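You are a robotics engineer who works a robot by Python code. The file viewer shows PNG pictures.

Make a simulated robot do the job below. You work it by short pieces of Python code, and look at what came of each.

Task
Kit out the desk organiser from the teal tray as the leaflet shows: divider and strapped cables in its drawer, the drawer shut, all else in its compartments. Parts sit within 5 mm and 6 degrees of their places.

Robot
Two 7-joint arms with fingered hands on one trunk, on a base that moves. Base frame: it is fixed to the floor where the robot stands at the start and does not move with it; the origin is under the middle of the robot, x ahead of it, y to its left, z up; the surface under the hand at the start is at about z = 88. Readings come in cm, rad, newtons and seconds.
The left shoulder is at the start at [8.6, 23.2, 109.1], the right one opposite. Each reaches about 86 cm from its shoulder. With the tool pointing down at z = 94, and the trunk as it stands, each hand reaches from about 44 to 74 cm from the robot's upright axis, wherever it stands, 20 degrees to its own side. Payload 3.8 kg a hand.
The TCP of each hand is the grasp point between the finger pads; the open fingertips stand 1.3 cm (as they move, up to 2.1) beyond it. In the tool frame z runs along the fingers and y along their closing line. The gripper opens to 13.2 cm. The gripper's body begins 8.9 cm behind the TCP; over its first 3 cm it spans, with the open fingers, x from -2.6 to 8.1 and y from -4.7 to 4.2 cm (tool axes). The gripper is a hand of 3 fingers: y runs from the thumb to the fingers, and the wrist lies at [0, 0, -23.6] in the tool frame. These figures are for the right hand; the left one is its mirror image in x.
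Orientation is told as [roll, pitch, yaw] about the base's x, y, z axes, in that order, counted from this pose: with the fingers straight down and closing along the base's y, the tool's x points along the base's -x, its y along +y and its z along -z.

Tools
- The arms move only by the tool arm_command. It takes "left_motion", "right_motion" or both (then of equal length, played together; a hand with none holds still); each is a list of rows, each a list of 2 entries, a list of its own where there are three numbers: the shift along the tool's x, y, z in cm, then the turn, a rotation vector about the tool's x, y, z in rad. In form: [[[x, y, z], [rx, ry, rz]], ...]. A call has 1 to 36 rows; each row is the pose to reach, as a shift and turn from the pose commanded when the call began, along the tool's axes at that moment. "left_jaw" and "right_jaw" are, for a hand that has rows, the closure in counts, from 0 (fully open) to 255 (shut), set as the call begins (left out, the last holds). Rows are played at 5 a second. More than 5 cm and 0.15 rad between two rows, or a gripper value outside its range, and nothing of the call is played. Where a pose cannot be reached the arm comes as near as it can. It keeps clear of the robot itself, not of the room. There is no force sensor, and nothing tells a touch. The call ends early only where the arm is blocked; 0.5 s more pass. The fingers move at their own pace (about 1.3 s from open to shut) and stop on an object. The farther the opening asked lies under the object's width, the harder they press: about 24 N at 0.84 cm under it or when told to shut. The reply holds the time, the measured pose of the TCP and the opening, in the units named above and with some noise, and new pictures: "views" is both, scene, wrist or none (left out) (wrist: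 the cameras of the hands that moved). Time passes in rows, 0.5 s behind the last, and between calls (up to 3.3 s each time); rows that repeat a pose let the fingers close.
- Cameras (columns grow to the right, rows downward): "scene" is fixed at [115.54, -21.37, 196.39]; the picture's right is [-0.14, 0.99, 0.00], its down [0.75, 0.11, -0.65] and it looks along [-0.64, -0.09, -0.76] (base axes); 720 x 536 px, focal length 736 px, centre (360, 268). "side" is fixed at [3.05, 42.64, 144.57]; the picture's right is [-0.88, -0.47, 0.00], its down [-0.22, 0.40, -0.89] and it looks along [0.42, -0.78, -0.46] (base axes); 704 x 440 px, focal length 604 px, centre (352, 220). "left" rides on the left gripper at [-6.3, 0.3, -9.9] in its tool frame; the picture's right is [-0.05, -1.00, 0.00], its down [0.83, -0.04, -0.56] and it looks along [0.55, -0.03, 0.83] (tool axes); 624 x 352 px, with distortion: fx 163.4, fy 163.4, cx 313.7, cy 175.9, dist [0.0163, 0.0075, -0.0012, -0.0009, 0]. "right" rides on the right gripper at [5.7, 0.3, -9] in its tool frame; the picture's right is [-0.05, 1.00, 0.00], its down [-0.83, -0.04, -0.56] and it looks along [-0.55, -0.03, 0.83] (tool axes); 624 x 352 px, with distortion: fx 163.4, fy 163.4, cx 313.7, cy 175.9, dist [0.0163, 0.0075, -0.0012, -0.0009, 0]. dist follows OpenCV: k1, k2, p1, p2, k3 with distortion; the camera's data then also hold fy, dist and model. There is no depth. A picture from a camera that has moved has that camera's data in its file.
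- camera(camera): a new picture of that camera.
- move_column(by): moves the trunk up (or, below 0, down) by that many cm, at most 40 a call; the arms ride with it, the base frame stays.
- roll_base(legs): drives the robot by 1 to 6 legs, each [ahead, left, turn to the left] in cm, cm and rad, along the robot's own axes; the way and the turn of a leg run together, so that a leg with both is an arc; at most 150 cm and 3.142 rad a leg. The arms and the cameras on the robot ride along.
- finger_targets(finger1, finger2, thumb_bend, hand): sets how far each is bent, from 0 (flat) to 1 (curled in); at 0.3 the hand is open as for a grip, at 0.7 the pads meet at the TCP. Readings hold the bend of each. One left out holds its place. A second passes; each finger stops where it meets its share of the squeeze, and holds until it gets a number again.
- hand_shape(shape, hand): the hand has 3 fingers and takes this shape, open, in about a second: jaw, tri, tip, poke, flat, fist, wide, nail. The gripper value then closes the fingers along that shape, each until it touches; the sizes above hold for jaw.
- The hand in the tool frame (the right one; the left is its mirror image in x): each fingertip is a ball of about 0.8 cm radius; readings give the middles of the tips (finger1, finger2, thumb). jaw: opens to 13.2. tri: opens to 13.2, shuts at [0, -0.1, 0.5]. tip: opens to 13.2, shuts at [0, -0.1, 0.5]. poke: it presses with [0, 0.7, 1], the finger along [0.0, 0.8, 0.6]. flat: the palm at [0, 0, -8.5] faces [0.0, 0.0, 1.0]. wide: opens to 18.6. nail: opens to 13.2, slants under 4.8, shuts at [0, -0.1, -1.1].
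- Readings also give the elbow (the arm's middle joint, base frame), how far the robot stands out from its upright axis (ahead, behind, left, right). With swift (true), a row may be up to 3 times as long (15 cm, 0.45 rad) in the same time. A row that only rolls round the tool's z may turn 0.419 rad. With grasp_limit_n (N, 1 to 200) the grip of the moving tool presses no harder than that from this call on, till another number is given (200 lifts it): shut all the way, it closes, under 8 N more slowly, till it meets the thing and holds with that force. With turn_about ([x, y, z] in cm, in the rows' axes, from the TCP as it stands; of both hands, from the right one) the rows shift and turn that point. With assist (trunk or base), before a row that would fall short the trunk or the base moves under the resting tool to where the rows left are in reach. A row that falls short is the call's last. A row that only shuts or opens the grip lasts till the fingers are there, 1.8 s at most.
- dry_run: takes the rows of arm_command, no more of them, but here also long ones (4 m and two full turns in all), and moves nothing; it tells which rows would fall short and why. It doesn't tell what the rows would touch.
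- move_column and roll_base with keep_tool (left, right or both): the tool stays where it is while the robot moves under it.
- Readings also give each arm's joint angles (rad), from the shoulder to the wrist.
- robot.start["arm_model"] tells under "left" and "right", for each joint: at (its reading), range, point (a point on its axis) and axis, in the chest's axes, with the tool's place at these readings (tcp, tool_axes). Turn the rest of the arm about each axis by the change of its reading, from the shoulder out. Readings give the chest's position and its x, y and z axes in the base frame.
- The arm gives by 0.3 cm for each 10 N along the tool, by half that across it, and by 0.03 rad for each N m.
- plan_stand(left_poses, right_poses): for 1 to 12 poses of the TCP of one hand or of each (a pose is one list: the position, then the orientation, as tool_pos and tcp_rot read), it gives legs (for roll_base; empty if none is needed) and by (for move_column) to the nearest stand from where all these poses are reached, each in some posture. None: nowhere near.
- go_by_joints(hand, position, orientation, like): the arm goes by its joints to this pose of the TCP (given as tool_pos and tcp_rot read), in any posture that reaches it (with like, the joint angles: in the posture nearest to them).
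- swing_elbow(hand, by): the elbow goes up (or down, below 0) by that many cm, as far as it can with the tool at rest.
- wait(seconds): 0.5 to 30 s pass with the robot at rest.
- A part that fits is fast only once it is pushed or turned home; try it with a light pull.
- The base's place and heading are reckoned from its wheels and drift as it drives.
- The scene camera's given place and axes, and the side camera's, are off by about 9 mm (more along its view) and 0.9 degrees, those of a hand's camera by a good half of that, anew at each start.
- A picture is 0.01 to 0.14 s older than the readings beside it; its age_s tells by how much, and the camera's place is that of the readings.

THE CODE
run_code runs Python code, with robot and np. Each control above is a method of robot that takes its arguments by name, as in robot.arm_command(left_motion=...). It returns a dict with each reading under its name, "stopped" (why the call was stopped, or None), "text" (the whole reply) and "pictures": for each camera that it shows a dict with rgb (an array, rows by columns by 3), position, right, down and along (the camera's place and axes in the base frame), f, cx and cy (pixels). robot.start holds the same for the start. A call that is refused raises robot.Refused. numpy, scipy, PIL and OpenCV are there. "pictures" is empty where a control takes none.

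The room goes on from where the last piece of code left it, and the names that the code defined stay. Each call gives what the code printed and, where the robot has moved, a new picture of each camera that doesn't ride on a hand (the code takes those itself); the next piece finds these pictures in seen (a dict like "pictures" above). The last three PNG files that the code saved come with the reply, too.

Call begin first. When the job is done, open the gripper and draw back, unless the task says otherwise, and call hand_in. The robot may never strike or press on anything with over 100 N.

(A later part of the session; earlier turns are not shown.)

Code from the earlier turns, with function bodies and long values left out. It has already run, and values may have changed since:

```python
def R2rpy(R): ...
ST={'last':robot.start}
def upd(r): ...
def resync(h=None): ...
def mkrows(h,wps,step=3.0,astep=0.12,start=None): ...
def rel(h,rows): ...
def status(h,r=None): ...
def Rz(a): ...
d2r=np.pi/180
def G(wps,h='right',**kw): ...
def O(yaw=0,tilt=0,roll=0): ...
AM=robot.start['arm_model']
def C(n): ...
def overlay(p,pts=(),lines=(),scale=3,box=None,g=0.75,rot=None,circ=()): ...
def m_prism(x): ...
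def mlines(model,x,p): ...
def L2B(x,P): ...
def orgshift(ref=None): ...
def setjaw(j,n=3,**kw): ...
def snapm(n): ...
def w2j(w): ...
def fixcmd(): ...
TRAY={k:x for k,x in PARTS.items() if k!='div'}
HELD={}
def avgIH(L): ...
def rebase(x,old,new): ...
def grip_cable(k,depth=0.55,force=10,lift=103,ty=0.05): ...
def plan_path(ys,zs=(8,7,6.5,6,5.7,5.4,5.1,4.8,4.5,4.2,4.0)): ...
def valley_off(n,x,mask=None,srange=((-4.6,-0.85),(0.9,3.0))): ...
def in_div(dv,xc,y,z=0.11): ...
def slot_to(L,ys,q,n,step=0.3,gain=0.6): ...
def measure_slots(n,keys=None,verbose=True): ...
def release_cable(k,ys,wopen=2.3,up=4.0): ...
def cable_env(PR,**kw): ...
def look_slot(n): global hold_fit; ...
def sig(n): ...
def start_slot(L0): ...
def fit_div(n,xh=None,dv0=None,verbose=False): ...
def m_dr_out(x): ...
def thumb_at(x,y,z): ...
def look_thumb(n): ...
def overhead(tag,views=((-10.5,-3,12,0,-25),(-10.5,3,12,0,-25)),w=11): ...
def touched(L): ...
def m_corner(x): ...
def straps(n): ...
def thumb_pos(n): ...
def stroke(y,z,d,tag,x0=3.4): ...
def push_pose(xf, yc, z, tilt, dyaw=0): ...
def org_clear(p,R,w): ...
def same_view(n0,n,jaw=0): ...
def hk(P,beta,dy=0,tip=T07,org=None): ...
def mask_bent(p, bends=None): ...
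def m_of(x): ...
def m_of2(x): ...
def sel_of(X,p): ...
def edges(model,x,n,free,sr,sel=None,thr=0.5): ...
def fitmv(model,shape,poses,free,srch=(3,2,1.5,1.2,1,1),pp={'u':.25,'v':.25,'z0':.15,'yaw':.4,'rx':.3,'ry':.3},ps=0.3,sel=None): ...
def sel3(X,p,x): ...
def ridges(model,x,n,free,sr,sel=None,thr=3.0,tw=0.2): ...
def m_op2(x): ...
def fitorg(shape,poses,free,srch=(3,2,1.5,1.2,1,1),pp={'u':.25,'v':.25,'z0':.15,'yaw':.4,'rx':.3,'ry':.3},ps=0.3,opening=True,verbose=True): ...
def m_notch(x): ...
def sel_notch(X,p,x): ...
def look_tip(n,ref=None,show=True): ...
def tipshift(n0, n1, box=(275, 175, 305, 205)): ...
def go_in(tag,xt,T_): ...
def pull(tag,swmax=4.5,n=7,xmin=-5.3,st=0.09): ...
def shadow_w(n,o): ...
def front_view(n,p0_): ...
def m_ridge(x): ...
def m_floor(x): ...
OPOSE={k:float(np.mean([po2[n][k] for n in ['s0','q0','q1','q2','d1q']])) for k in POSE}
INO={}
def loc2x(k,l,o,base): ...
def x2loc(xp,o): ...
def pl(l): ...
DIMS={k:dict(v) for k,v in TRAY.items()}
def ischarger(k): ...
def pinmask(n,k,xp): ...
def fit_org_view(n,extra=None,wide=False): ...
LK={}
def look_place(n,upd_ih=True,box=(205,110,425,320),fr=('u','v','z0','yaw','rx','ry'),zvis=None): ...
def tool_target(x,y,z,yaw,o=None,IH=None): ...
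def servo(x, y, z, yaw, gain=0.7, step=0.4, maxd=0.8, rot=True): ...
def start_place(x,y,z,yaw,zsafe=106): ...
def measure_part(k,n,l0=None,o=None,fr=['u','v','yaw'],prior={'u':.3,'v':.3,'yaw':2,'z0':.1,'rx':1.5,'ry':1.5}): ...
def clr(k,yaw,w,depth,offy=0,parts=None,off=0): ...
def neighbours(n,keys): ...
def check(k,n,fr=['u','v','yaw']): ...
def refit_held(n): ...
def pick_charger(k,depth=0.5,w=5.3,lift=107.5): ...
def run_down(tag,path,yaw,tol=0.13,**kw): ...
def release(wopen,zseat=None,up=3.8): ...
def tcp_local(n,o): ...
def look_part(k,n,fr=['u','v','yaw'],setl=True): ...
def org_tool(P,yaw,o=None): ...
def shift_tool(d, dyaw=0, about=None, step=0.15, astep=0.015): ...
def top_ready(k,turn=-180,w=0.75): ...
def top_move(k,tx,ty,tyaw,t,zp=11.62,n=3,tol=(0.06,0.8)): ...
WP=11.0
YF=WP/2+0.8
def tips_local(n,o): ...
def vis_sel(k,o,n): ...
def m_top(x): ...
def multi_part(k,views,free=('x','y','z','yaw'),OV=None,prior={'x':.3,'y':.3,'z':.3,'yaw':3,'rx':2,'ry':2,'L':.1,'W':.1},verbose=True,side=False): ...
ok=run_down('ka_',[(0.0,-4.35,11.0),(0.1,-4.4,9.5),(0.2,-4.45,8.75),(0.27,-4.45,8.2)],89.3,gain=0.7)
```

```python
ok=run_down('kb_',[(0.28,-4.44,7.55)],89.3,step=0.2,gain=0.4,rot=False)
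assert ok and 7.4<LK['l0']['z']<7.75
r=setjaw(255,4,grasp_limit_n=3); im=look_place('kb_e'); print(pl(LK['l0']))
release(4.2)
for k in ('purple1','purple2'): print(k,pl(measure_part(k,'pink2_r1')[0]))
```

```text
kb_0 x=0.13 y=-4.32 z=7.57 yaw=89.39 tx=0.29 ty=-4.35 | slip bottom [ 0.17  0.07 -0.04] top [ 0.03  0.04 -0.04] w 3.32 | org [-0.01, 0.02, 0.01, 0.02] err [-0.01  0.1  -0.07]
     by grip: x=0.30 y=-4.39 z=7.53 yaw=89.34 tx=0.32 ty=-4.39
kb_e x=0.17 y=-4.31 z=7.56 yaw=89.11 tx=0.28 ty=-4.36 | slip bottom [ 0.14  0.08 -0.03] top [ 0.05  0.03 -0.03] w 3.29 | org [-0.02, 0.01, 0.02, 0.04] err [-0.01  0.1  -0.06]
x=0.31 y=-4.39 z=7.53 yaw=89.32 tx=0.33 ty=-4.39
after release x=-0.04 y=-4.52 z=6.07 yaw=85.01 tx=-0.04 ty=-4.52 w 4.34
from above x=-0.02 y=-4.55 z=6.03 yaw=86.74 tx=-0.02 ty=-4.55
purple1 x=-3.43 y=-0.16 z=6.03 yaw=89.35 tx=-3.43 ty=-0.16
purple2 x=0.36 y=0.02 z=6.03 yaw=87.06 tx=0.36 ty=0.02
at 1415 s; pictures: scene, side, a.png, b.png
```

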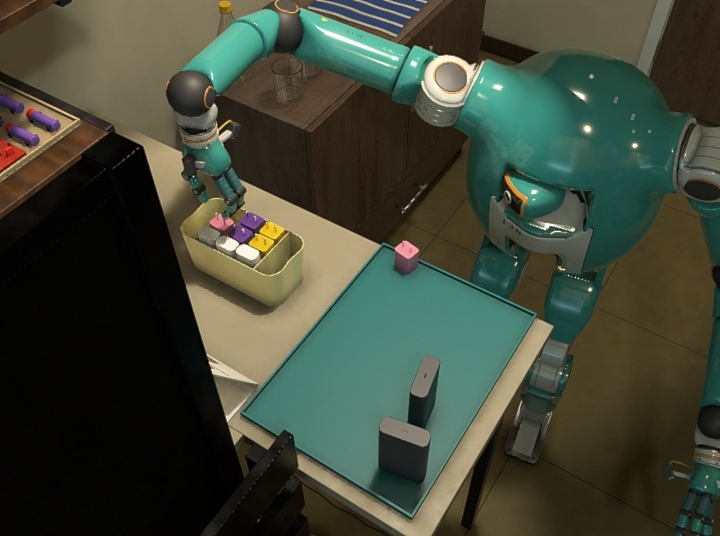

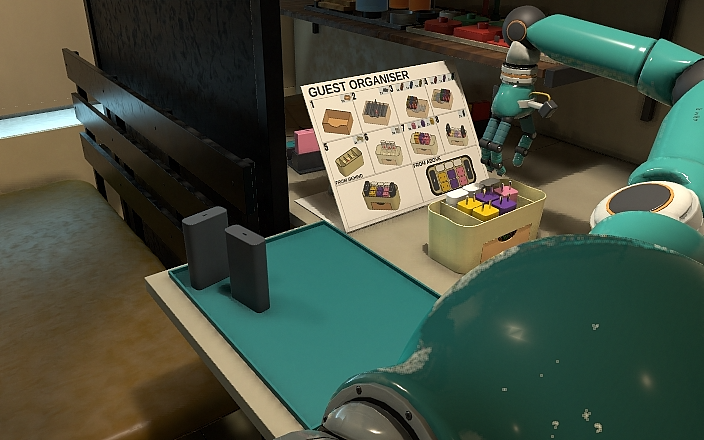

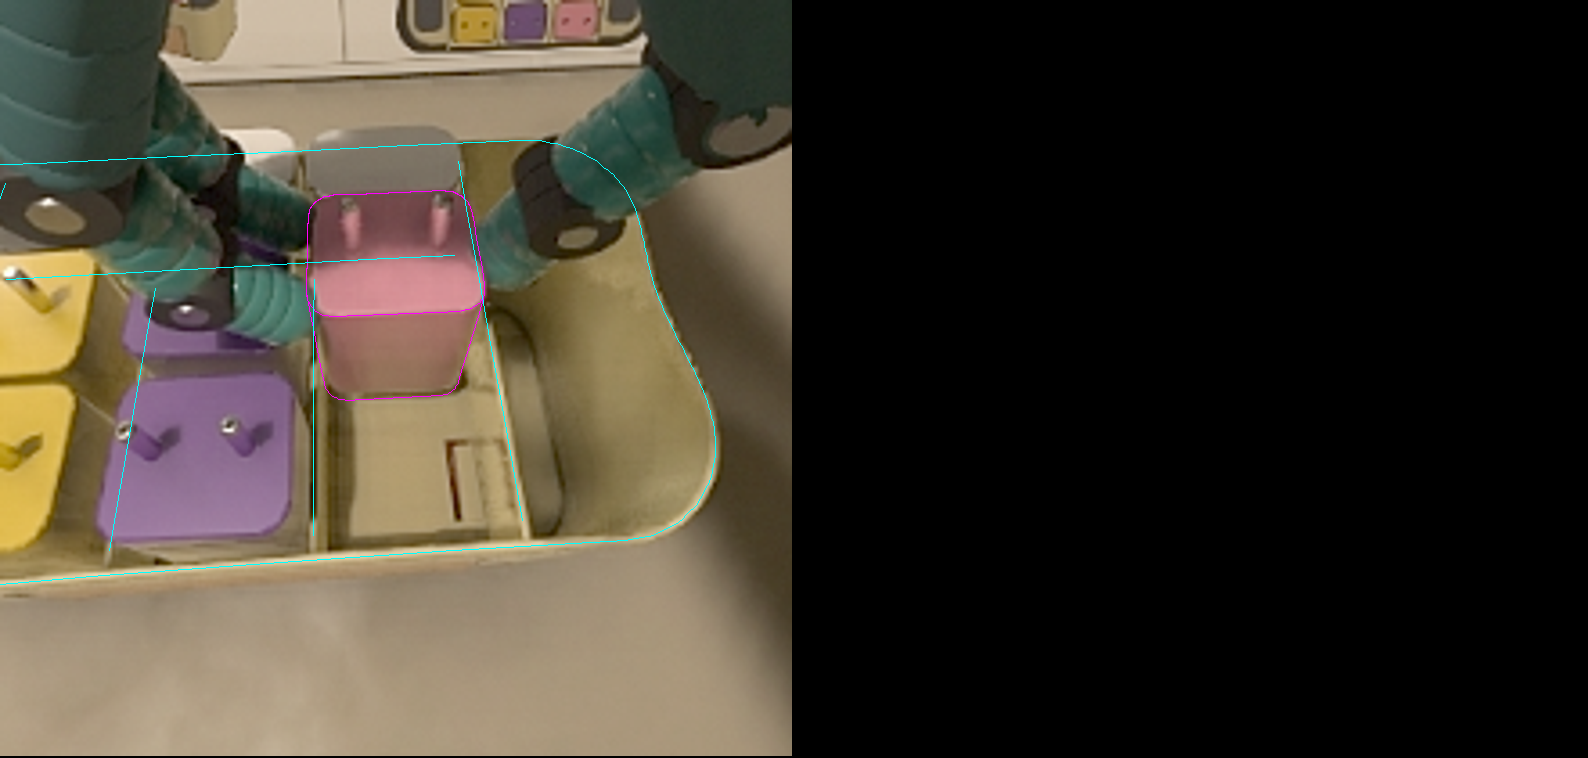

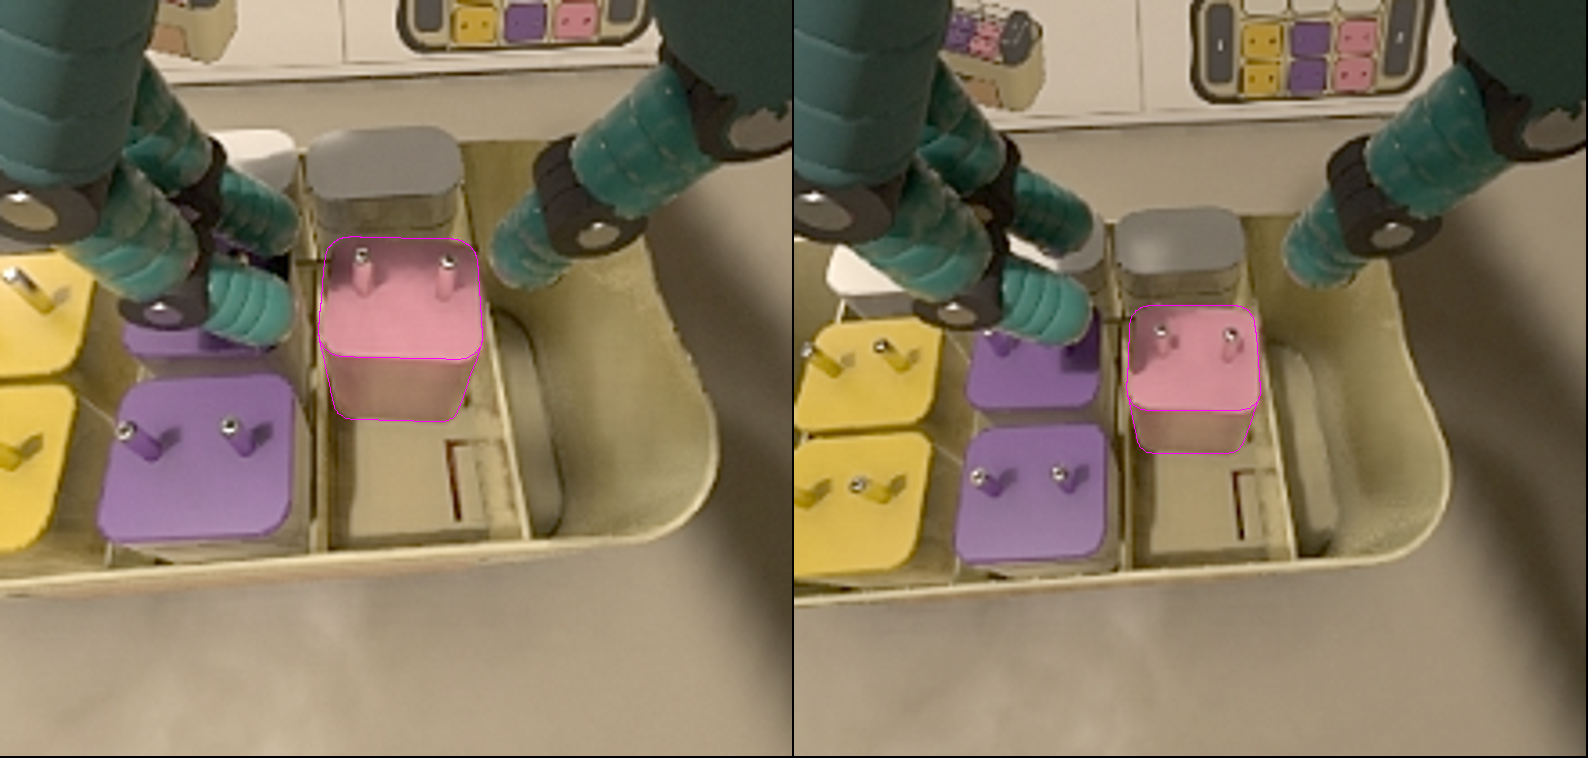

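```python
fixcmd(); shift_tool([0,0,1.5],step=1.0)
TY=92.5; yc=-4.38
def push_tool(xb,yb,z,ty): 
    a=Rz((ty-90)*d2r)@np.array([YF,0,0]); return org_tool([xb+a[0],yb+a[1],z],ty)
G([push_tool(-3.2,yc,17,TY)],jaw=w2j(WP),step=2.0,quiet=True,grasp_limit_n=20); fixcmd()
G([push_tool(-3.2,yc,13.6,TY)],step=1.0,quiet=True)
l,o,t,e,i1=look_part('pink2','kp0'); T3=tips_local('kp0',o); print(T3.round(2))
shift_tool([0.8*(-3.2-T3[:2,0].mean()),0.8*(yc-T3[:2,1].mean()),11.3-T3[:2,2].mean()],TY-e[0],step=0.5)
l,o,t,e,i1=look_part('pink2','kp1'); T3=tips_local('kp1',o); print(T3.round(2))
shift_tool([0.6*(-3.0-T3[:2,0].mean()),0.6*(yc-T3[:2,1].mean()),9.9-T3[:2,2].mean()],0,step=0.35)
l,o,t,e,i2=look_part('pink2','kp2'); T3=tips_local('kp2',o); print(T3.round(2))
overlay(C('kp2'),lines=mlines(m_prism,loc2x('pink2',l,o,DIMS['pink2']),C('kp2'))[:1],scale=5,box=(170,110,400,310),g=0.6).save('a.png')
```

```text
kp0 x=0.00 y=-4.66 z=6.03 yaw=84.18 tx=0.00 ty=-4.66 | tcp [ 3.13 -3.88 13.52] [92.9  0.   0.1] | org [-0.11, -0.05, -0.07, -0.23] tips z [0.64, 0.56, 0.36]
[[-3.11 -5.45 12.89]
 [-3.25 -3.   12.97]
 [ 9.47 -3.61 13.15]]
kp1 x=0.01 y=-4.71 z=6.03 yaw=83.50 tx=0.01 ty=-4.71 | tcp [ 3.05 -4.14 11.89] [92.4 -0.1  0.2] | org [-0.02, 0.06, -0.09, -0.1] tips z [0.64, 0.56, 0.36]
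[[-3.21 -5.65 11.26]
 [-3.32 -3.2  11.35]
 [ 9.39 -3.92 11.51]]
kp2 x=-0.02 y=-4.65 z=6.03 yaw=83.02 tx=-0.02 ty=-4.65 | tcp [ 3.3  -3.89 10.47] [92.2  0.   0.2] | org [0.02, -0.09, -0.04, 0.02] tips z [0.64, 0.56, 0.36]
[[-2.96 -5.38  9.85]
 [-3.06 -2.92  9.93]
 [ 9.65 -3.69 10.09]]
at 1424 s; pictures: scene, side, a.png
```

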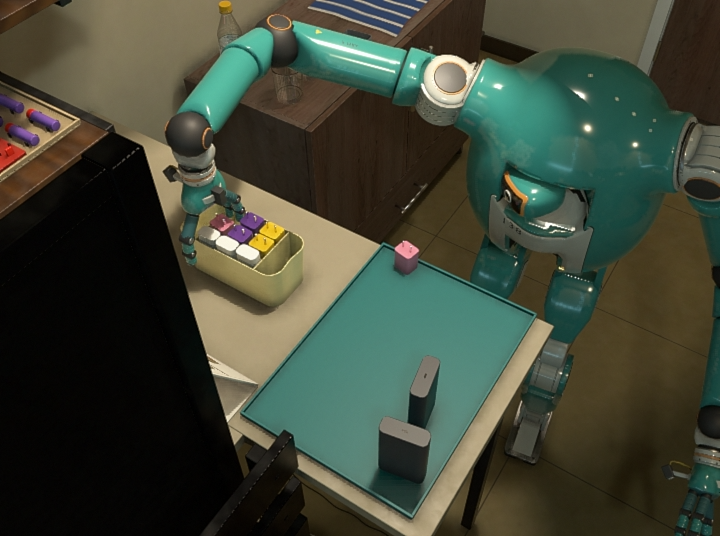

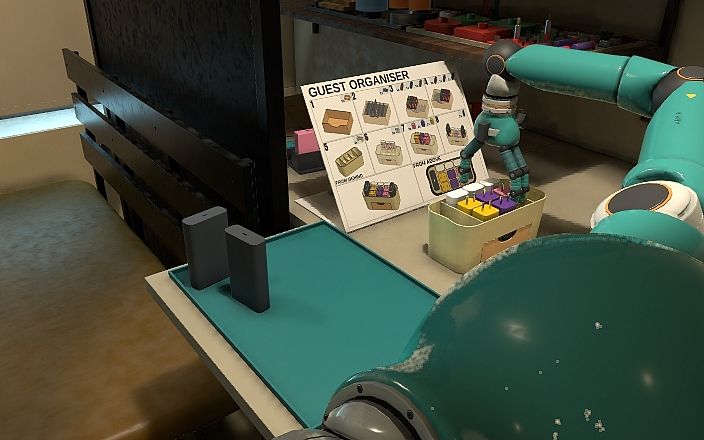

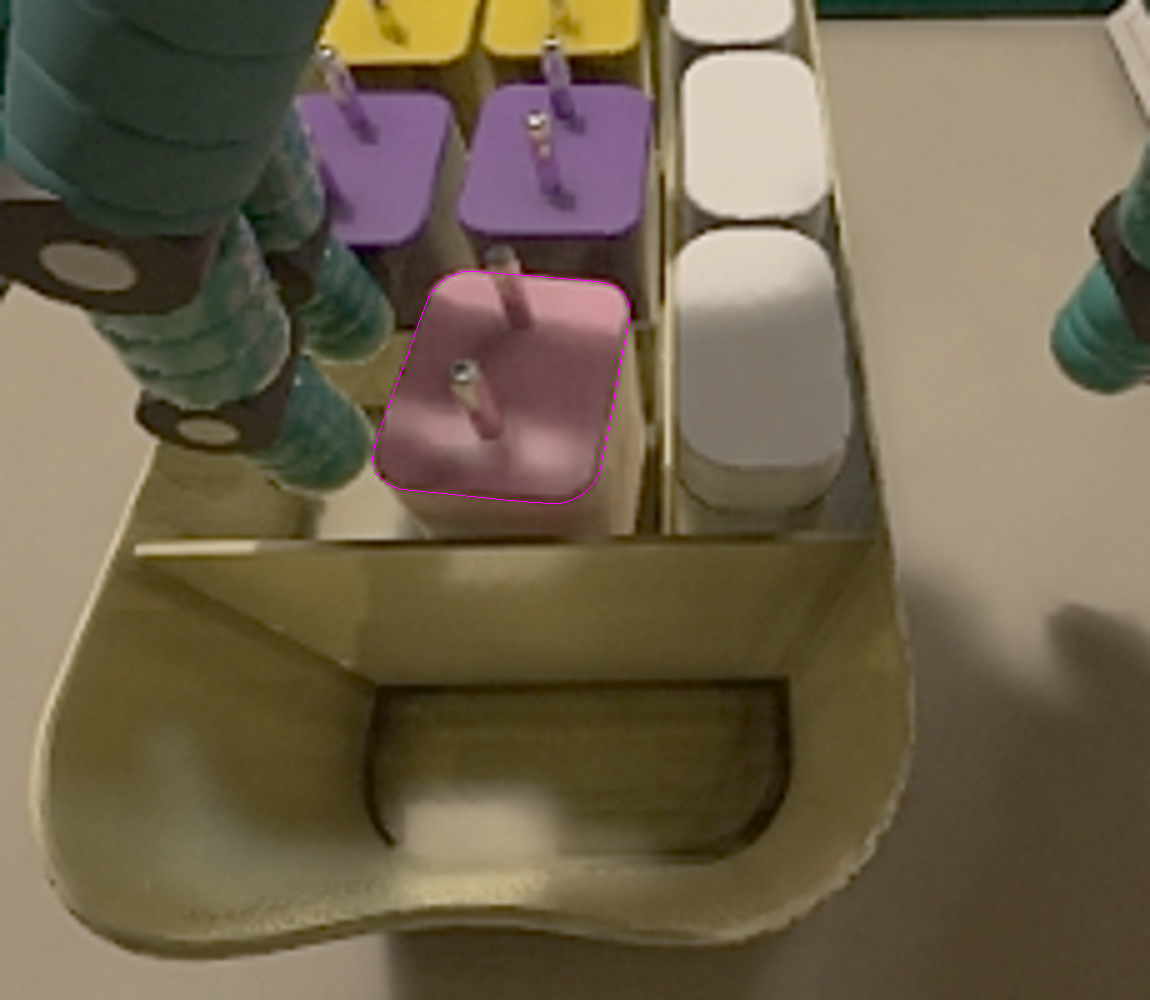

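```python
REF1=robot.camera(camera='scene')['pictures']['scene']
def look_part(k,n,fr=['u','v','yaw'],setl=True):
    snapm(n); o=fit_org_view(n); l=multi_part(k,[n],free=('x','y','yaw'),OV={n:o},prior={'x':.5,'y':.5,'yaw':10},verbose=False); t,e=tcp_local(n,o)
    print(n,pl(l),'| tcp',t.round(2),e.round(1),'| org',[round(o[a]-OPOSE[a],2) for a in('u','v','z0','yaw')])
    if setl: INO[k].update(x=l['x'],y=l['y'],yaw=l['yaw'])
    return l,o,t,e,overlay(C(n),lines=mlines(m_prism,loc2x(k,l,o,DIMS[k]),C(n))[:1],scale=5,box=(170,110,400,310),g=0.6)
shift_tool([0.55,-0.2,0],step=0.2)
for i in range(9):
    l,o,t,e,im=look_part('pink2',f'kp3_{i}'); T3=tips_local(f'kp3_{i}',o); s=orgshift(REF1)[2:]; print('    tips',T3[:2].round(2).tolist(),s)
    if l['yaw']>89.3 or np.hypot(*s)>0.25 or T3[0,0]>-1.75: break
    shift_tool([0.12,0,0],step=0.06)
shift_tool([-0.6,0,0],step=0.15); l,o,t,e,im=look_part('pink2','kp4'); im.save('a.png')
for k in ('purple2','purple1','case3','case1'): multi_part(k,['kp0','kp1','kp2','kp4'],OV={n:fit_org_view(n) for n in ['kp0','kp1','kp2','kp4']},free=('x','y','yaw'),prior={'x':.5,'y':.5,'yaw':10})
```

```text
kp3_0 x=0.00 y=-4.62 z=6.03 yaw=83.08 | tcp [ 3.78 -4.05 10.43] [92.2  0.   0.2] | org [0.02, -0.1, 0.05, -0.07]
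    tips [[-2.48, -5.54, 9.81], [-2.58, -3.09, 9.89]] [-0.02  0.02]
kp3_1 x=0.04 y=-4.77 z=6.03 yaw=88.03 | tcp [ 3.89 -4.34 10.58] [92.1  0.1  0.1] | org [0.09, 0.1, -0.08, 0.09]
    tips [[-2.37, -5.82, 9.95], [-2.48, -3.37, 10.03]] [-0.01 -0.  ]
kp3_2 x=0.14 y=-4.72 z=6.03 yaw=88.15 | tcp [ 3.99 -4.27 10.54] [92.  -0.   0.2] | org [0.08, 0.06, -0.03, -0.0]
    tips [[-2.27, -5.74, 9.92], [-2.37, -3.28, 10.0]] [-0.03  0.02]
kp3_3 x=0.23 y=-4.68 z=6.03 yaw=88.22 | tcp [ 4.08 -4.21 10.54] [92.1 -0.   0.2] | org [0.06, 0.08, -0.05, 0.07]
    tips [[-2.18, -5.7, 9.91], [-2.28, -3.24, 10.0]] [-0.01  0.03]
kp3_4 x=0.26 y=-4.75 z=6.03 yaw=89.52 | tcp [ 4.14 -4.29 10.52] [92.1 -0.1  0.2] | org [0.02, 0.07, -0.05, 0.18]
    tips [[-2.12, -5.77, 9.9], [-2.22, -3.32, 9.99]] [ 0.02 -0.01]
kp4 x=0.31 y=-4.75 z=6.03 yaw=87.98 | tcp [ 3.65 -4.28 10.5 ] [92.3 -0.1  0.1] | org [0.04, -0.01, -0.06, -0.05]
purple2 {'x': np.float64(0.38), 'y': np.float64(-0.04), 'yaw': np.float64(88.7)} n [90, 92, 91, 90] med 0.3 [0.01 0.01 0.68]
purple1 {'x': np.float64(-3.41), 'y': np.float64(-0.26), 'yaw': np.float64(90.08)} n [48, 45, 41, 42] med 0.31 [0.01 0.02 0.99]
case3 {'x': 3.68, 'y': -4.47, 'yaw': -91.91} n [92, 84, 80, 82] med 0.32 [0.01 0.01 0.51]
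case1 {'x': 3.85, 'y': -0.09, 'yaw': -88.75} n [96, 93, 92, 87] med 0.3 [0.01 0.01 0.71]
at 1431 s; pictures: scene, side, a.png
```

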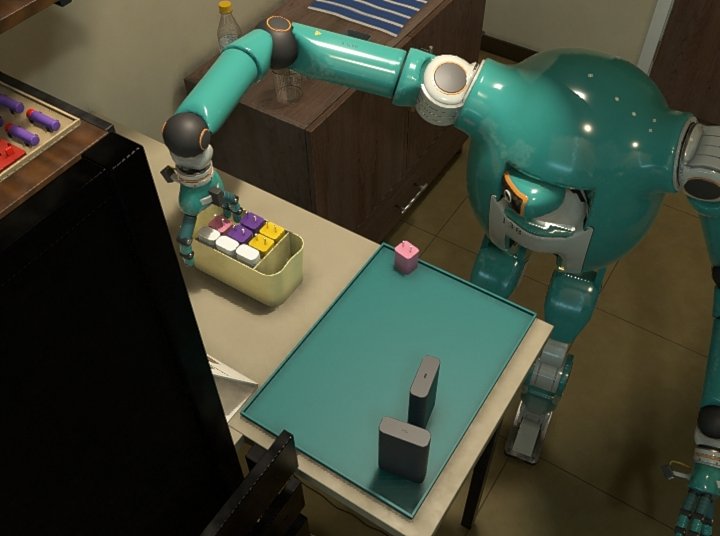

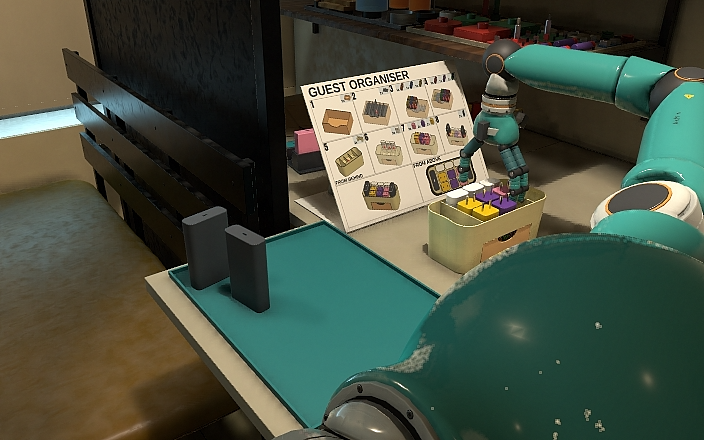

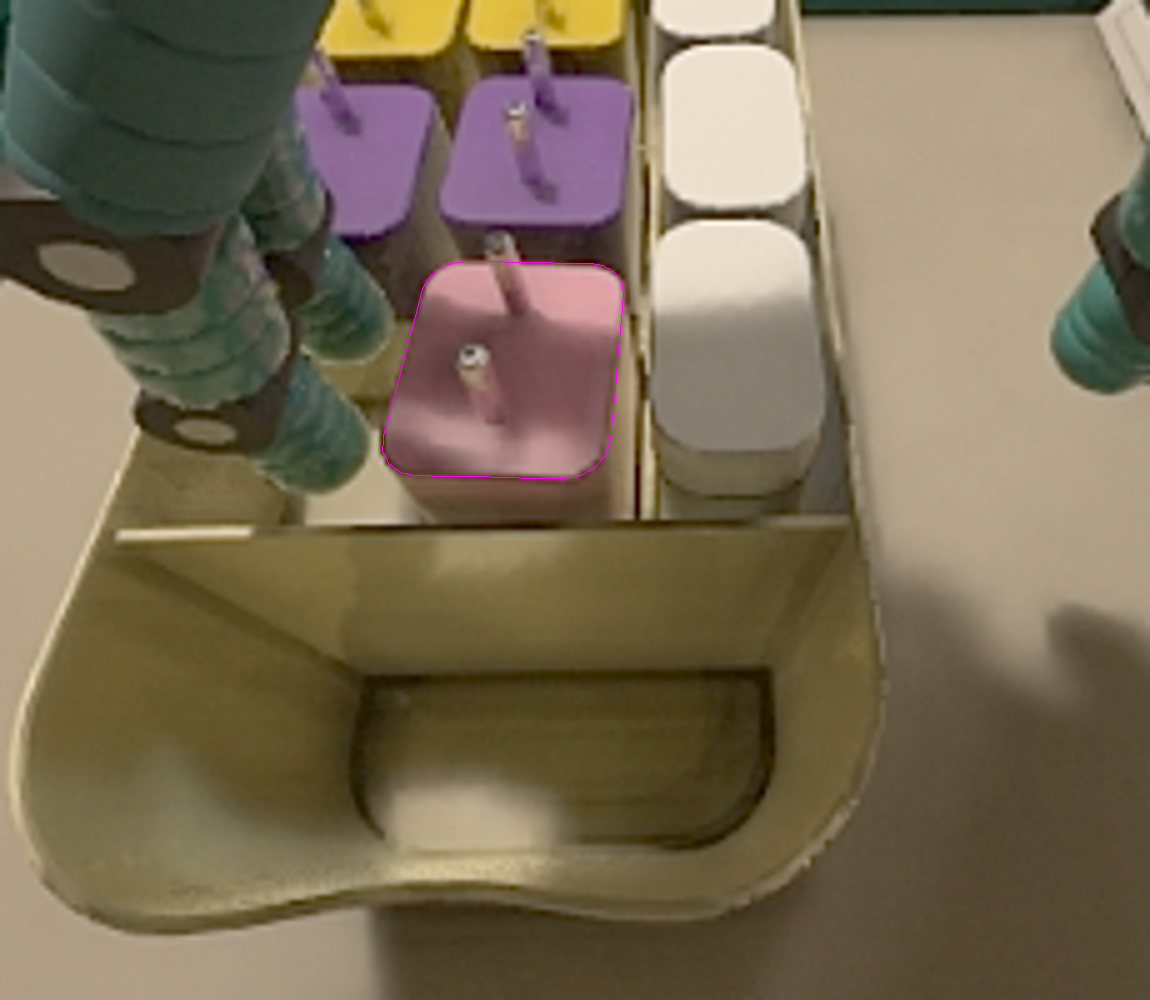

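```python
INO['pink2'].update(x=0.29,y=-4.72,yaw=88.3); INO['purple1'].update(x=-3.42,y=-0.2,yaw=89.8); INO['purple2'].update(x=0.37,y=0.0,yaw=87.6)
shift_tool([-0.3,0.1,3.5],step=0.7); shift_tool([0,0,3.5],step=1.2)
pick_charger('pink1',depth=0.33,w=5.2)
```

```text
clearance {'bank1': 23.08, 'bank2': 34.42}
right hand would fall short: row 5, 6 (row 5: joint 4, 6 at its end (1 is at the shoulder); short by 1.5 cm and 0.0 rad; another posture of the arm reaches the last pose; with assist the robot looks for a place from which the rows are in reach)
Traceback (most recent call last):
  File "code224", line 3, in <module>
    pick_charger('pink1',depth=0.33,w=5.2)
    ~~~~~~~~~~~~^^^^^^^^^^^^^^^^^^^^^^^^^^
  File "code201", line 12, in pick_charger
    x1,im=hover(k,TRAY[k]['yaw']-90,w,depth,h=3.2,zsafe=105)
          ~~~~~^^^^^^^^^^^^^^^^^^^^^^^^^^^^^^^^^^^^^^^^^^^^^
  File "code72", line 10, in hover
    G([(Pg+[0,0,h],Rg,1.5)],quiet=True)
    ~^^^^^^^^^^^^^^^^^^^^^^^^^^^^^^^^^^
  File "code9", line 10, in G
    if not dry(h,wps): raise Stop('dry run failed')
                       ^^^^^^^^^^^^^^^^^^^^^^^^^^^^
Stop: dry run failed
at 1437 s; pictures: scene, side
```

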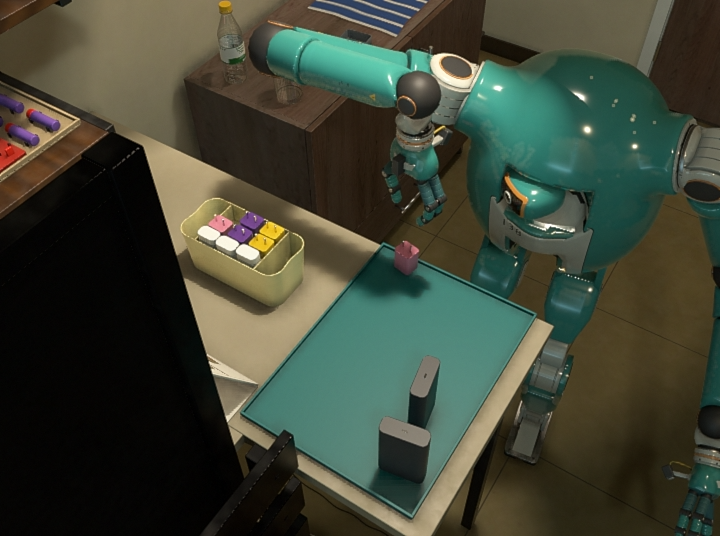

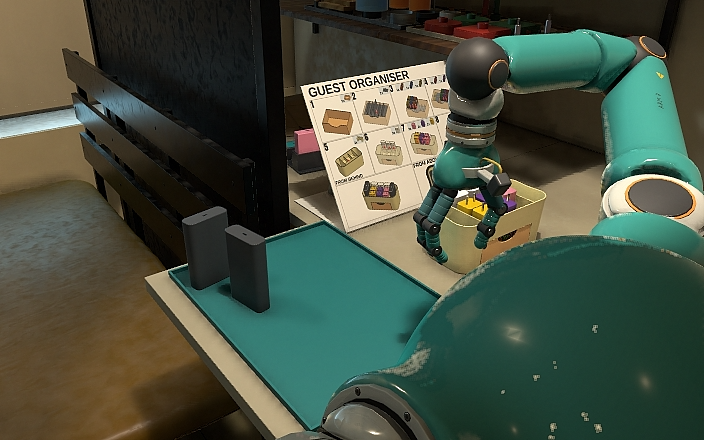

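```python
print(status('right')); print(ST['last']['text'].split('trunk travel')[1])
print(AM['right']['range'])
xk=TRAY['pink1']; Rg=O(xk['yaw']-90,0); Pg=L2B(xk,[0,0,xk['H']-0.33+0.47])
r=robot.dry_run(right_motion=rel('right',mkrows('right',[(Pg,Rg)],2.0,0.1))); print(r['text'].split('\n')[0])
poses=[list(Pg)+list(R2rpy(Rg)),list(Pg+[0,0,12])+list(R2rpy(Rg))]
r=robot.plan_stand(right_poses=[[float(a) for a in p_] for p_ in poses]); print(r['text'][:400])
```

```text
right t=1437.4 pos [ 23.63 -26.35 105.02] err [-0.09  0.23  0.02] rot_err [0.001, -0.004, 0.001] w 5.24 q [2.009, 1.506, -1.037, 2.457, 2.142, -1.641, 0.213] elb [8.74, -52.12, 125.07] stopped None
 left (down, up): [-42.8, 5.4]
robot x, y, heading: [3.2, 2.14, -0.343]
stands out: [46.0, 28.0, 51.8, 55.5]
chest position: [5.4, 1.35, 113.03]
chest axes: [[0.8864, -0.3167, -0.3376], [0.3364, 0.9417, 0.0], [0.3179, -0.1136, 0.9413]]
[[-1.15192, 2.96706], [-0.40143, 2.56563], [-2.56563, 2.56563], [0.03491, 2.51327], [-2.86234, 2.86234], [-2.00713, 2.00713], [-3.00197, 3.00197]]
right hand would fall short: row 4, 5, 6 (row 4: joint 4, 6 at its end (1 is at the shoulder); short by 2.0 cm and 0.0 rad; another posture of the arm reaches the last pose; with assist the robot looks for a place from which the rows are in reach)
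legs: []
by: 0.0
at 1437 s; pictures: scene, side
```

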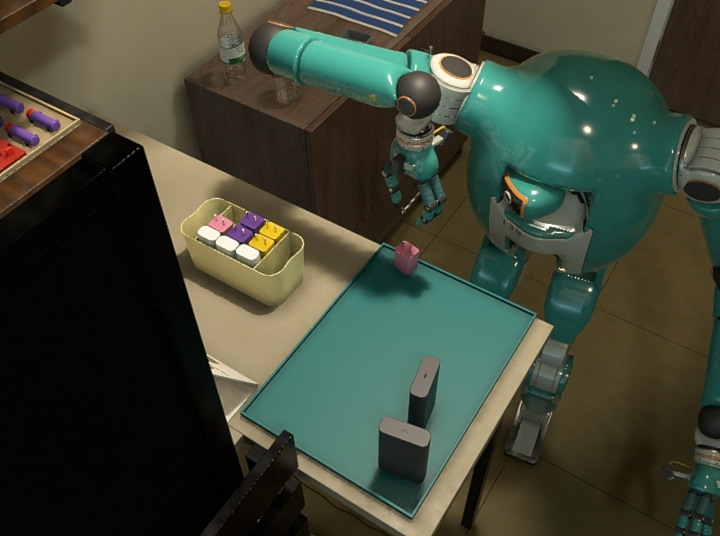

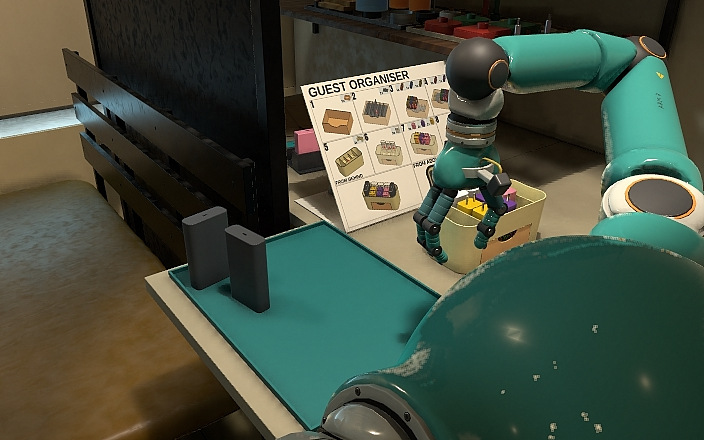

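```python
r=upd(robot.roll_base(legs=[[-4.5,0,0]],keep_tool='right')); print(r['stopped'],r['robot x, y, heading']); resync()
print(status('right'))
pick_charger('pink1',depth=0.33,w=5.2)
```

```text
None [-0.53, 3.54, -0.343]
right t=1438.8 pos [ 23.58 -26.31 105.05] err [0. 0. 0.] rot_err [0.0, 0.0, 0.0] w 5.24 q [1.965, 1.452, -1.063, 2.316, 2.059, -1.676, 0.115] elb [6.22, -50.6, 123.98] stopped None
clearance {'bank1': 23.08, 'bank2': 34.42}
{'u': 32.19, 'v': -14.93, 'yaw': 75.67} n 201 med 0.17 sd [0.01 0.01 0.77]
pink1 moved by [-0.16, -0.01, 0.02] tcp in part [ 0.11 -0.12  8.15] q [1.78, 1.435, -1.143, 2.414, 1.831, -1.539, 0.145]
{'u': 32.27, 'v': -14.96, 'yaw': 75.58} n 182 med 0.35 sd [0.02 0.01 0.8 ]
pink1 moved by [0.08, -0.03, -0.08] tcp in part [-0.06  0.16  5.02] q [1.705, 1.421, -1.182, 2.442, 1.726, -1.491, 0.162]
width 3.46
{'u': 32.22, 'v': -15.1, 'z0': 102.44, 'yaw': 74.47, 'rx': 1.1, 'ry': 0.57} n 140 med 0.18 sd [0.03 0.04 0.06 0.93 0.35 0.67]
in hand [-0.11 -0.    5.03] moved [ 0.07 -0.06  0.01] [0.46 1.2  1.1 ] w 3.46
bottom [-0.1  -0.01  5.04] top [-0.2   0.04  0.19] rot [ 0.4  1.3 88.7]
bottom [-0.18  0.06  5.02] top [-0.17  0.06  0.17] rot [-0.1 -0.1 89.8] [[1.19, 2.37, 0.49], [-1.17, 2.52, 0.5], [0.0, -2.57, 0.36]]
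at 1451 s; pictures: scene, side, a.png
```

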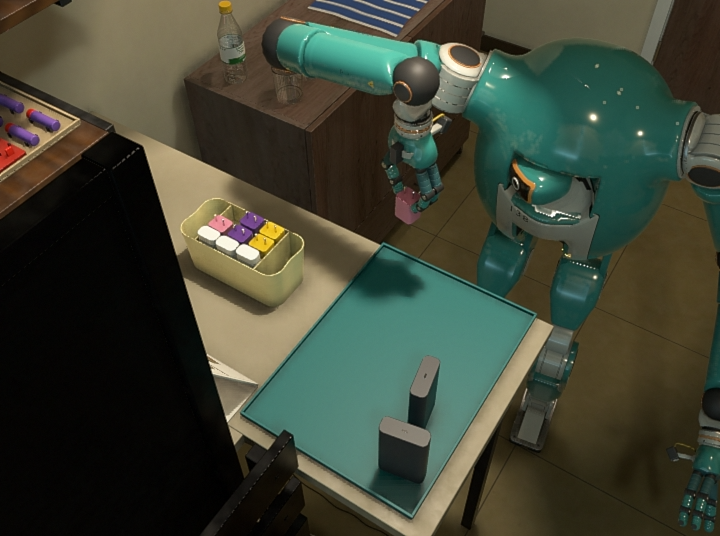

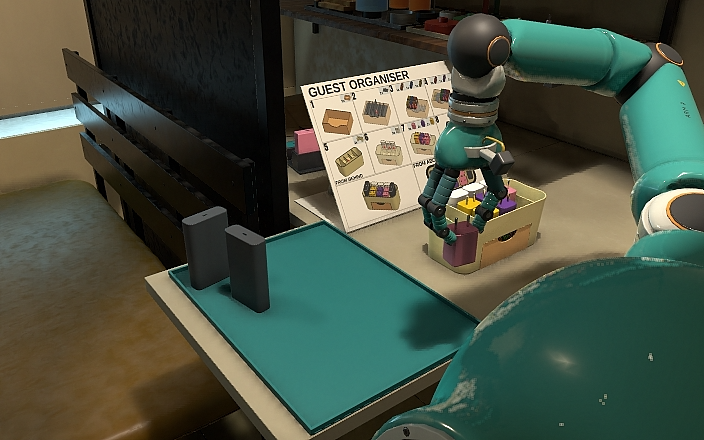

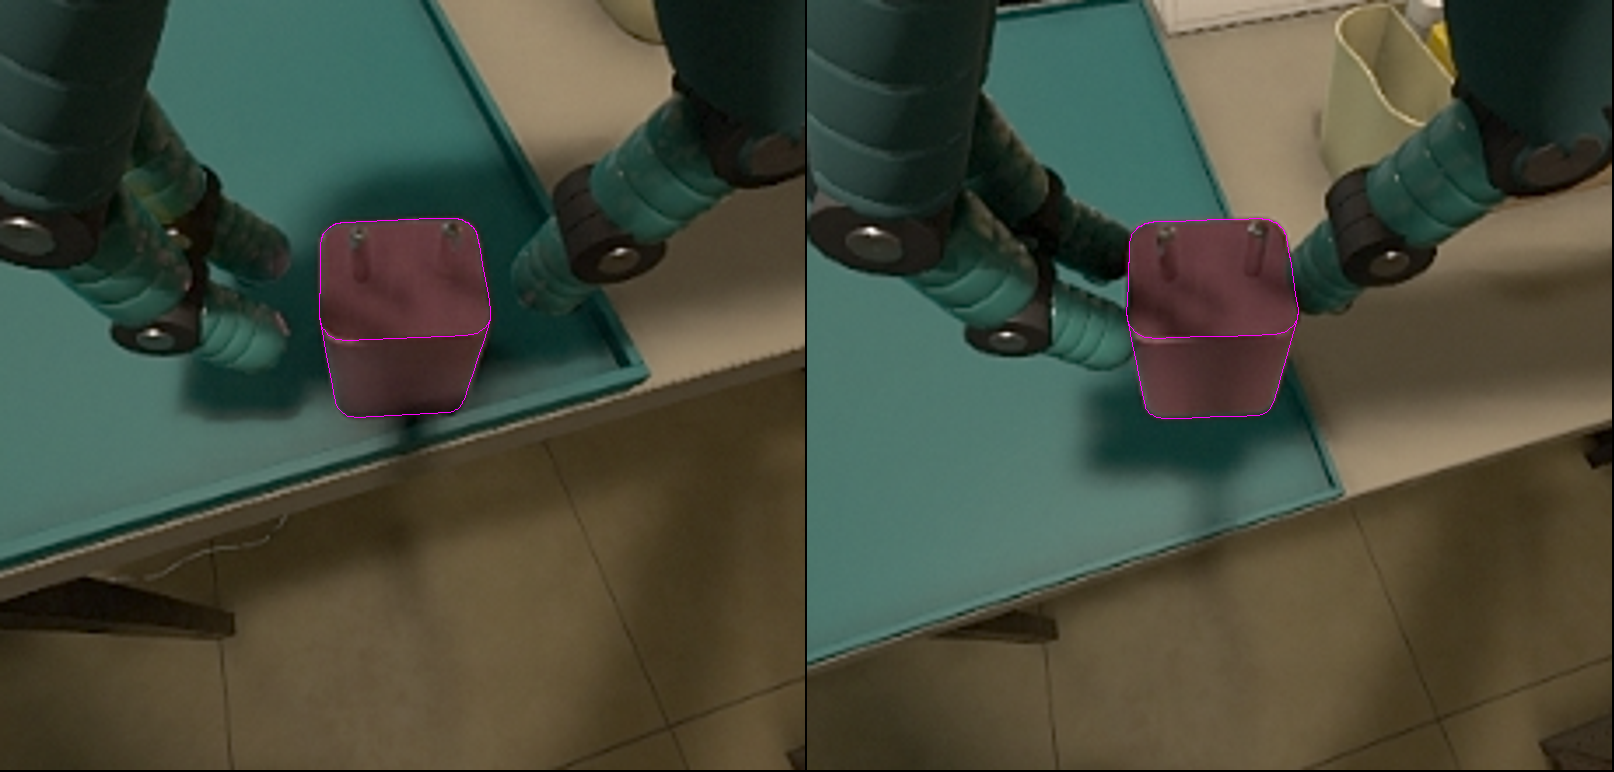

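```python
start_place(-3.35,-4.35,13.3,90,zsafe=107.5)
im=look_place('kc'); HELD['IH']=avgIH([HELD['IH'],LK['IH']])
ok=run_down('kc_',[(-3.35,-4.35,11.5),(-3.33,-4.35,10.4),(-3.3,-4.4,9.2),(-3.27,-4.43,8.2)],90,gain=0.7)
```

```text
kc x=-3.09 y=-4.44 z=13.17 yaw=90.39 tx=-3.18 ty=-4.39 | slip bottom [-0.04 -0.04 -0.02] top [ 0.06 -0.01 -0.02] w 3.45 | org [-0.01, 0.02, 0.03, 0.13] err [ 0.13 -0.22 -0.13]
kc_0 x=-3.26 y=-4.31 z=11.51 yaw=90.56 tx=-3.33 ty=-4.35 | slip bottom [-0.02  0.01 -0.02] top [ 0.03 -0.01 -0.02] w 3.45 | org [-0.04, 0.04, 0.01, -0.07] err [ 0.07 -0.11 -0.04]
     by grip: x=-3.29 y=-4.32 z=11.49 yaw=90.21 tx=-3.30 ty=-4.34
kc_1 x=-3.38 y=-4.39 z=10.42 yaw=89.95 tx=-3.43 ty=-4.39 | slip bottom [-0.02  0.02 -0.02] top [ 0.04  0.01 -0.02] w 3.45 | org [-0.01, -0.03, 0.08, -0.06] err [ 0.11 -0.13 -0.06]
     by grip: x=-3.40 y=-4.42 z=10.39 yaw=89.78 tx=-3.39 ty=-4.40
kc_2 x=-3.45 y=-4.36 z=9.22 yaw=89.97 tx=-3.44 ty=-4.39 | slip bottom [ 0.05  0.06 -0.05] top [ 0.06  0.02 -0.05] w 3.45 | org [0.04, -0.01, 0.06, 0.01] err [-0.01 -0.08 -0.12]
     by grip: x=-3.39 y=-4.42 z=9.17 yaw=89.79 tx=-3.38 ty=-4.41
kc_3 x=-3.19 y=-4.29 z=8.21 yaw=90.48 tx=-3.26 ty=-4.31 | slip bottom [-0.02  0.01 -0.  ] top [ 0.03  0.01 -0.  ] w 3.45 | org [0.03, -0.06, -0.1, -0.13] err [ 0.15 -0.2  -0.07]
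     by grip: x=-3.21 y=-4.31 z=8.20 yaw=90.32 tx=-3.23 ty=-4.32
at 1461 s; pictures: scene, side, a.png
```

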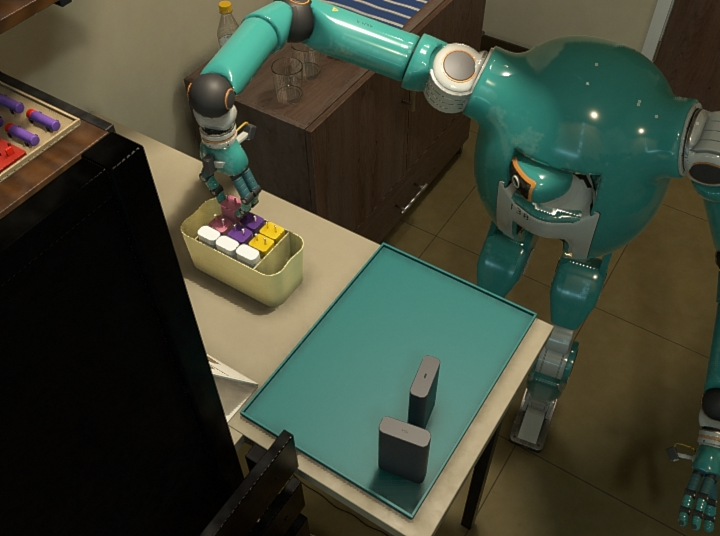

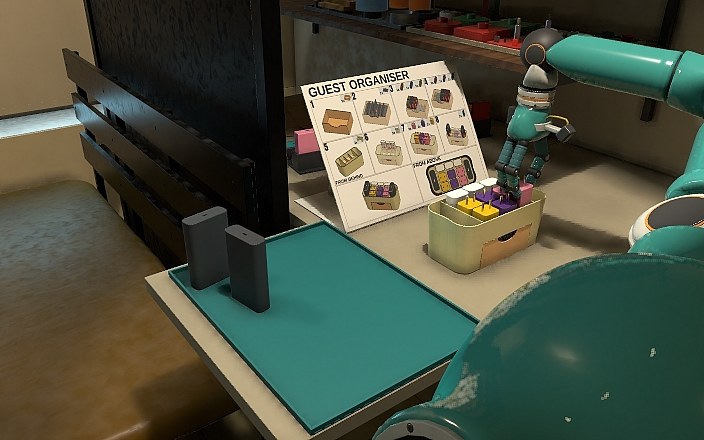

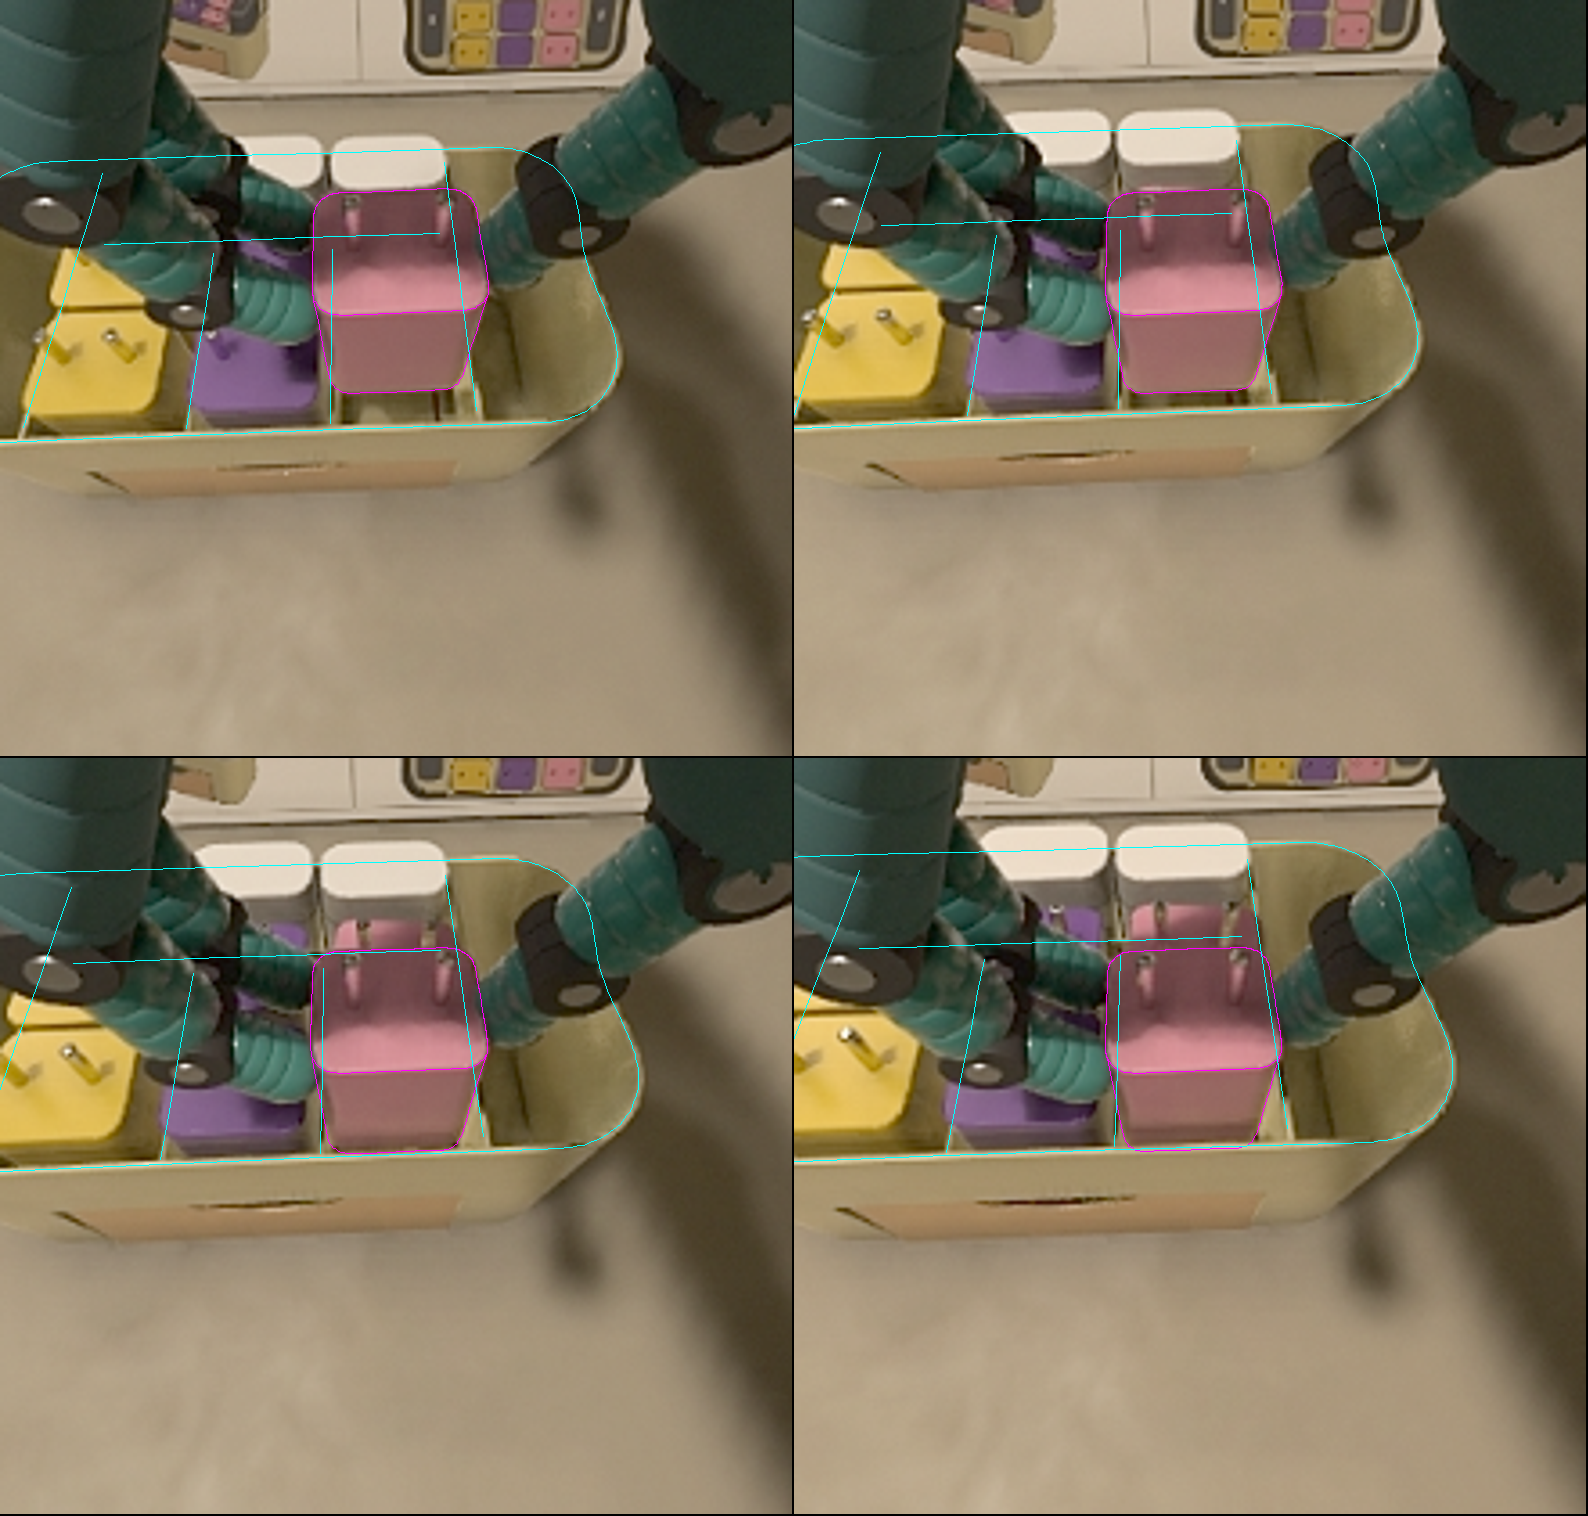

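```python
ok=run_down('kd_',[(-3.25,-4.42,7.7),(-3.25,-4.42,7.35)],90.7,step=0.2,gain=0.5,rot=False)
assert ok and 7.22<LK['l0']['z']<7.6
r=setjaw(255,4,grasp_limit_n=3); im=look_place('kd_e'); print(pl(LK['l0']))
release(4.2)
n='pink1_r1'; OV={n:fit_org_view(n)}
for k in ('pink1','pink2','purple1','purple2'): multi_part(k,[n],OV=OV,free=('x','y','yaw'),prior={'x':.5,'y':.5,'yaw':10})
```

```text
kd_0 x=-3.19 y=-4.44 z=7.72 yaw=91.03 tx=-3.27 ty=-4.47 | slip bottom [-0.03  0.03 -0.02] top [ 0.03  0.01 -0.02] w 3.45 | org [0.04, -0.09, 0.01, -0.05] err [ 0.1  -0.09 -0.14]
     by grip: x=-3.22 y=-4.47 z=7.71 yaw=90.87 tx=-3.24 ty=-4.48
kd_1 x=-3.17 y=-4.44 z=7.43 yaw=90.96 tx=-3.25 ty=-4.45 | slip bottom [-0.03  0.02 -0.03] top [ 0.03  0.02 -0.03] w 3.45 | org [-0.01, 0.0, 0.09, -0.07] err [ 0.04 -0.16  0.  ]
     by grip: x=-3.20 y=-4.46 z=7.41 yaw=90.86 tx=-3.22 ty=-4.47
kd_e x=-3.17 y=-4.40 z=7.40 yaw=90.87 tx=-3.27 ty=-4.47 | slip bottom [-0.04  0.07 -0.01] top [ 0.05  0.01 -0.01] w 3.43 | org [-0.01, 0.0, 0.09, -0.06] err [ 0.04 -0.16 -0.02]
x=-3.20 y=-4.47 z=7.39 yaw=90.85 tx=-3.22 ty=-4.48
after release x=-3.39 y=-4.57 z=6.08 yaw=89.32 tx=-3.39 ty=-4.57 w 4.15
from above x=-3.36 y=-4.65 z=6.03 yaw=89.70 tx=-3.36 ty=-4.65
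pink1 {'x': np.float64(-3.36), 'y': np.float64(-4.66), 'yaw': np.float64(88.81)} n [100] med 0.2 [0.02 0.02 1.2 ]
pink2 {'x': 0.31, 'y': -4.65, 'yaw': 88.48} n [81] med 0.21 [0.03 0.03 1.76]
purple1 {'x': -3.39, 'y': -0.22, 'yaw': 89.03} n [64] med 0.17 [0.02 0.02 1.38]
purple2 {'x': 0.33, 'y': -0.07, 'yaw': 85.9} n [21] med 0.18 [0.19 0.04 3.65]
at 1471 s; pictures: scene, side, a.png, b.png
```

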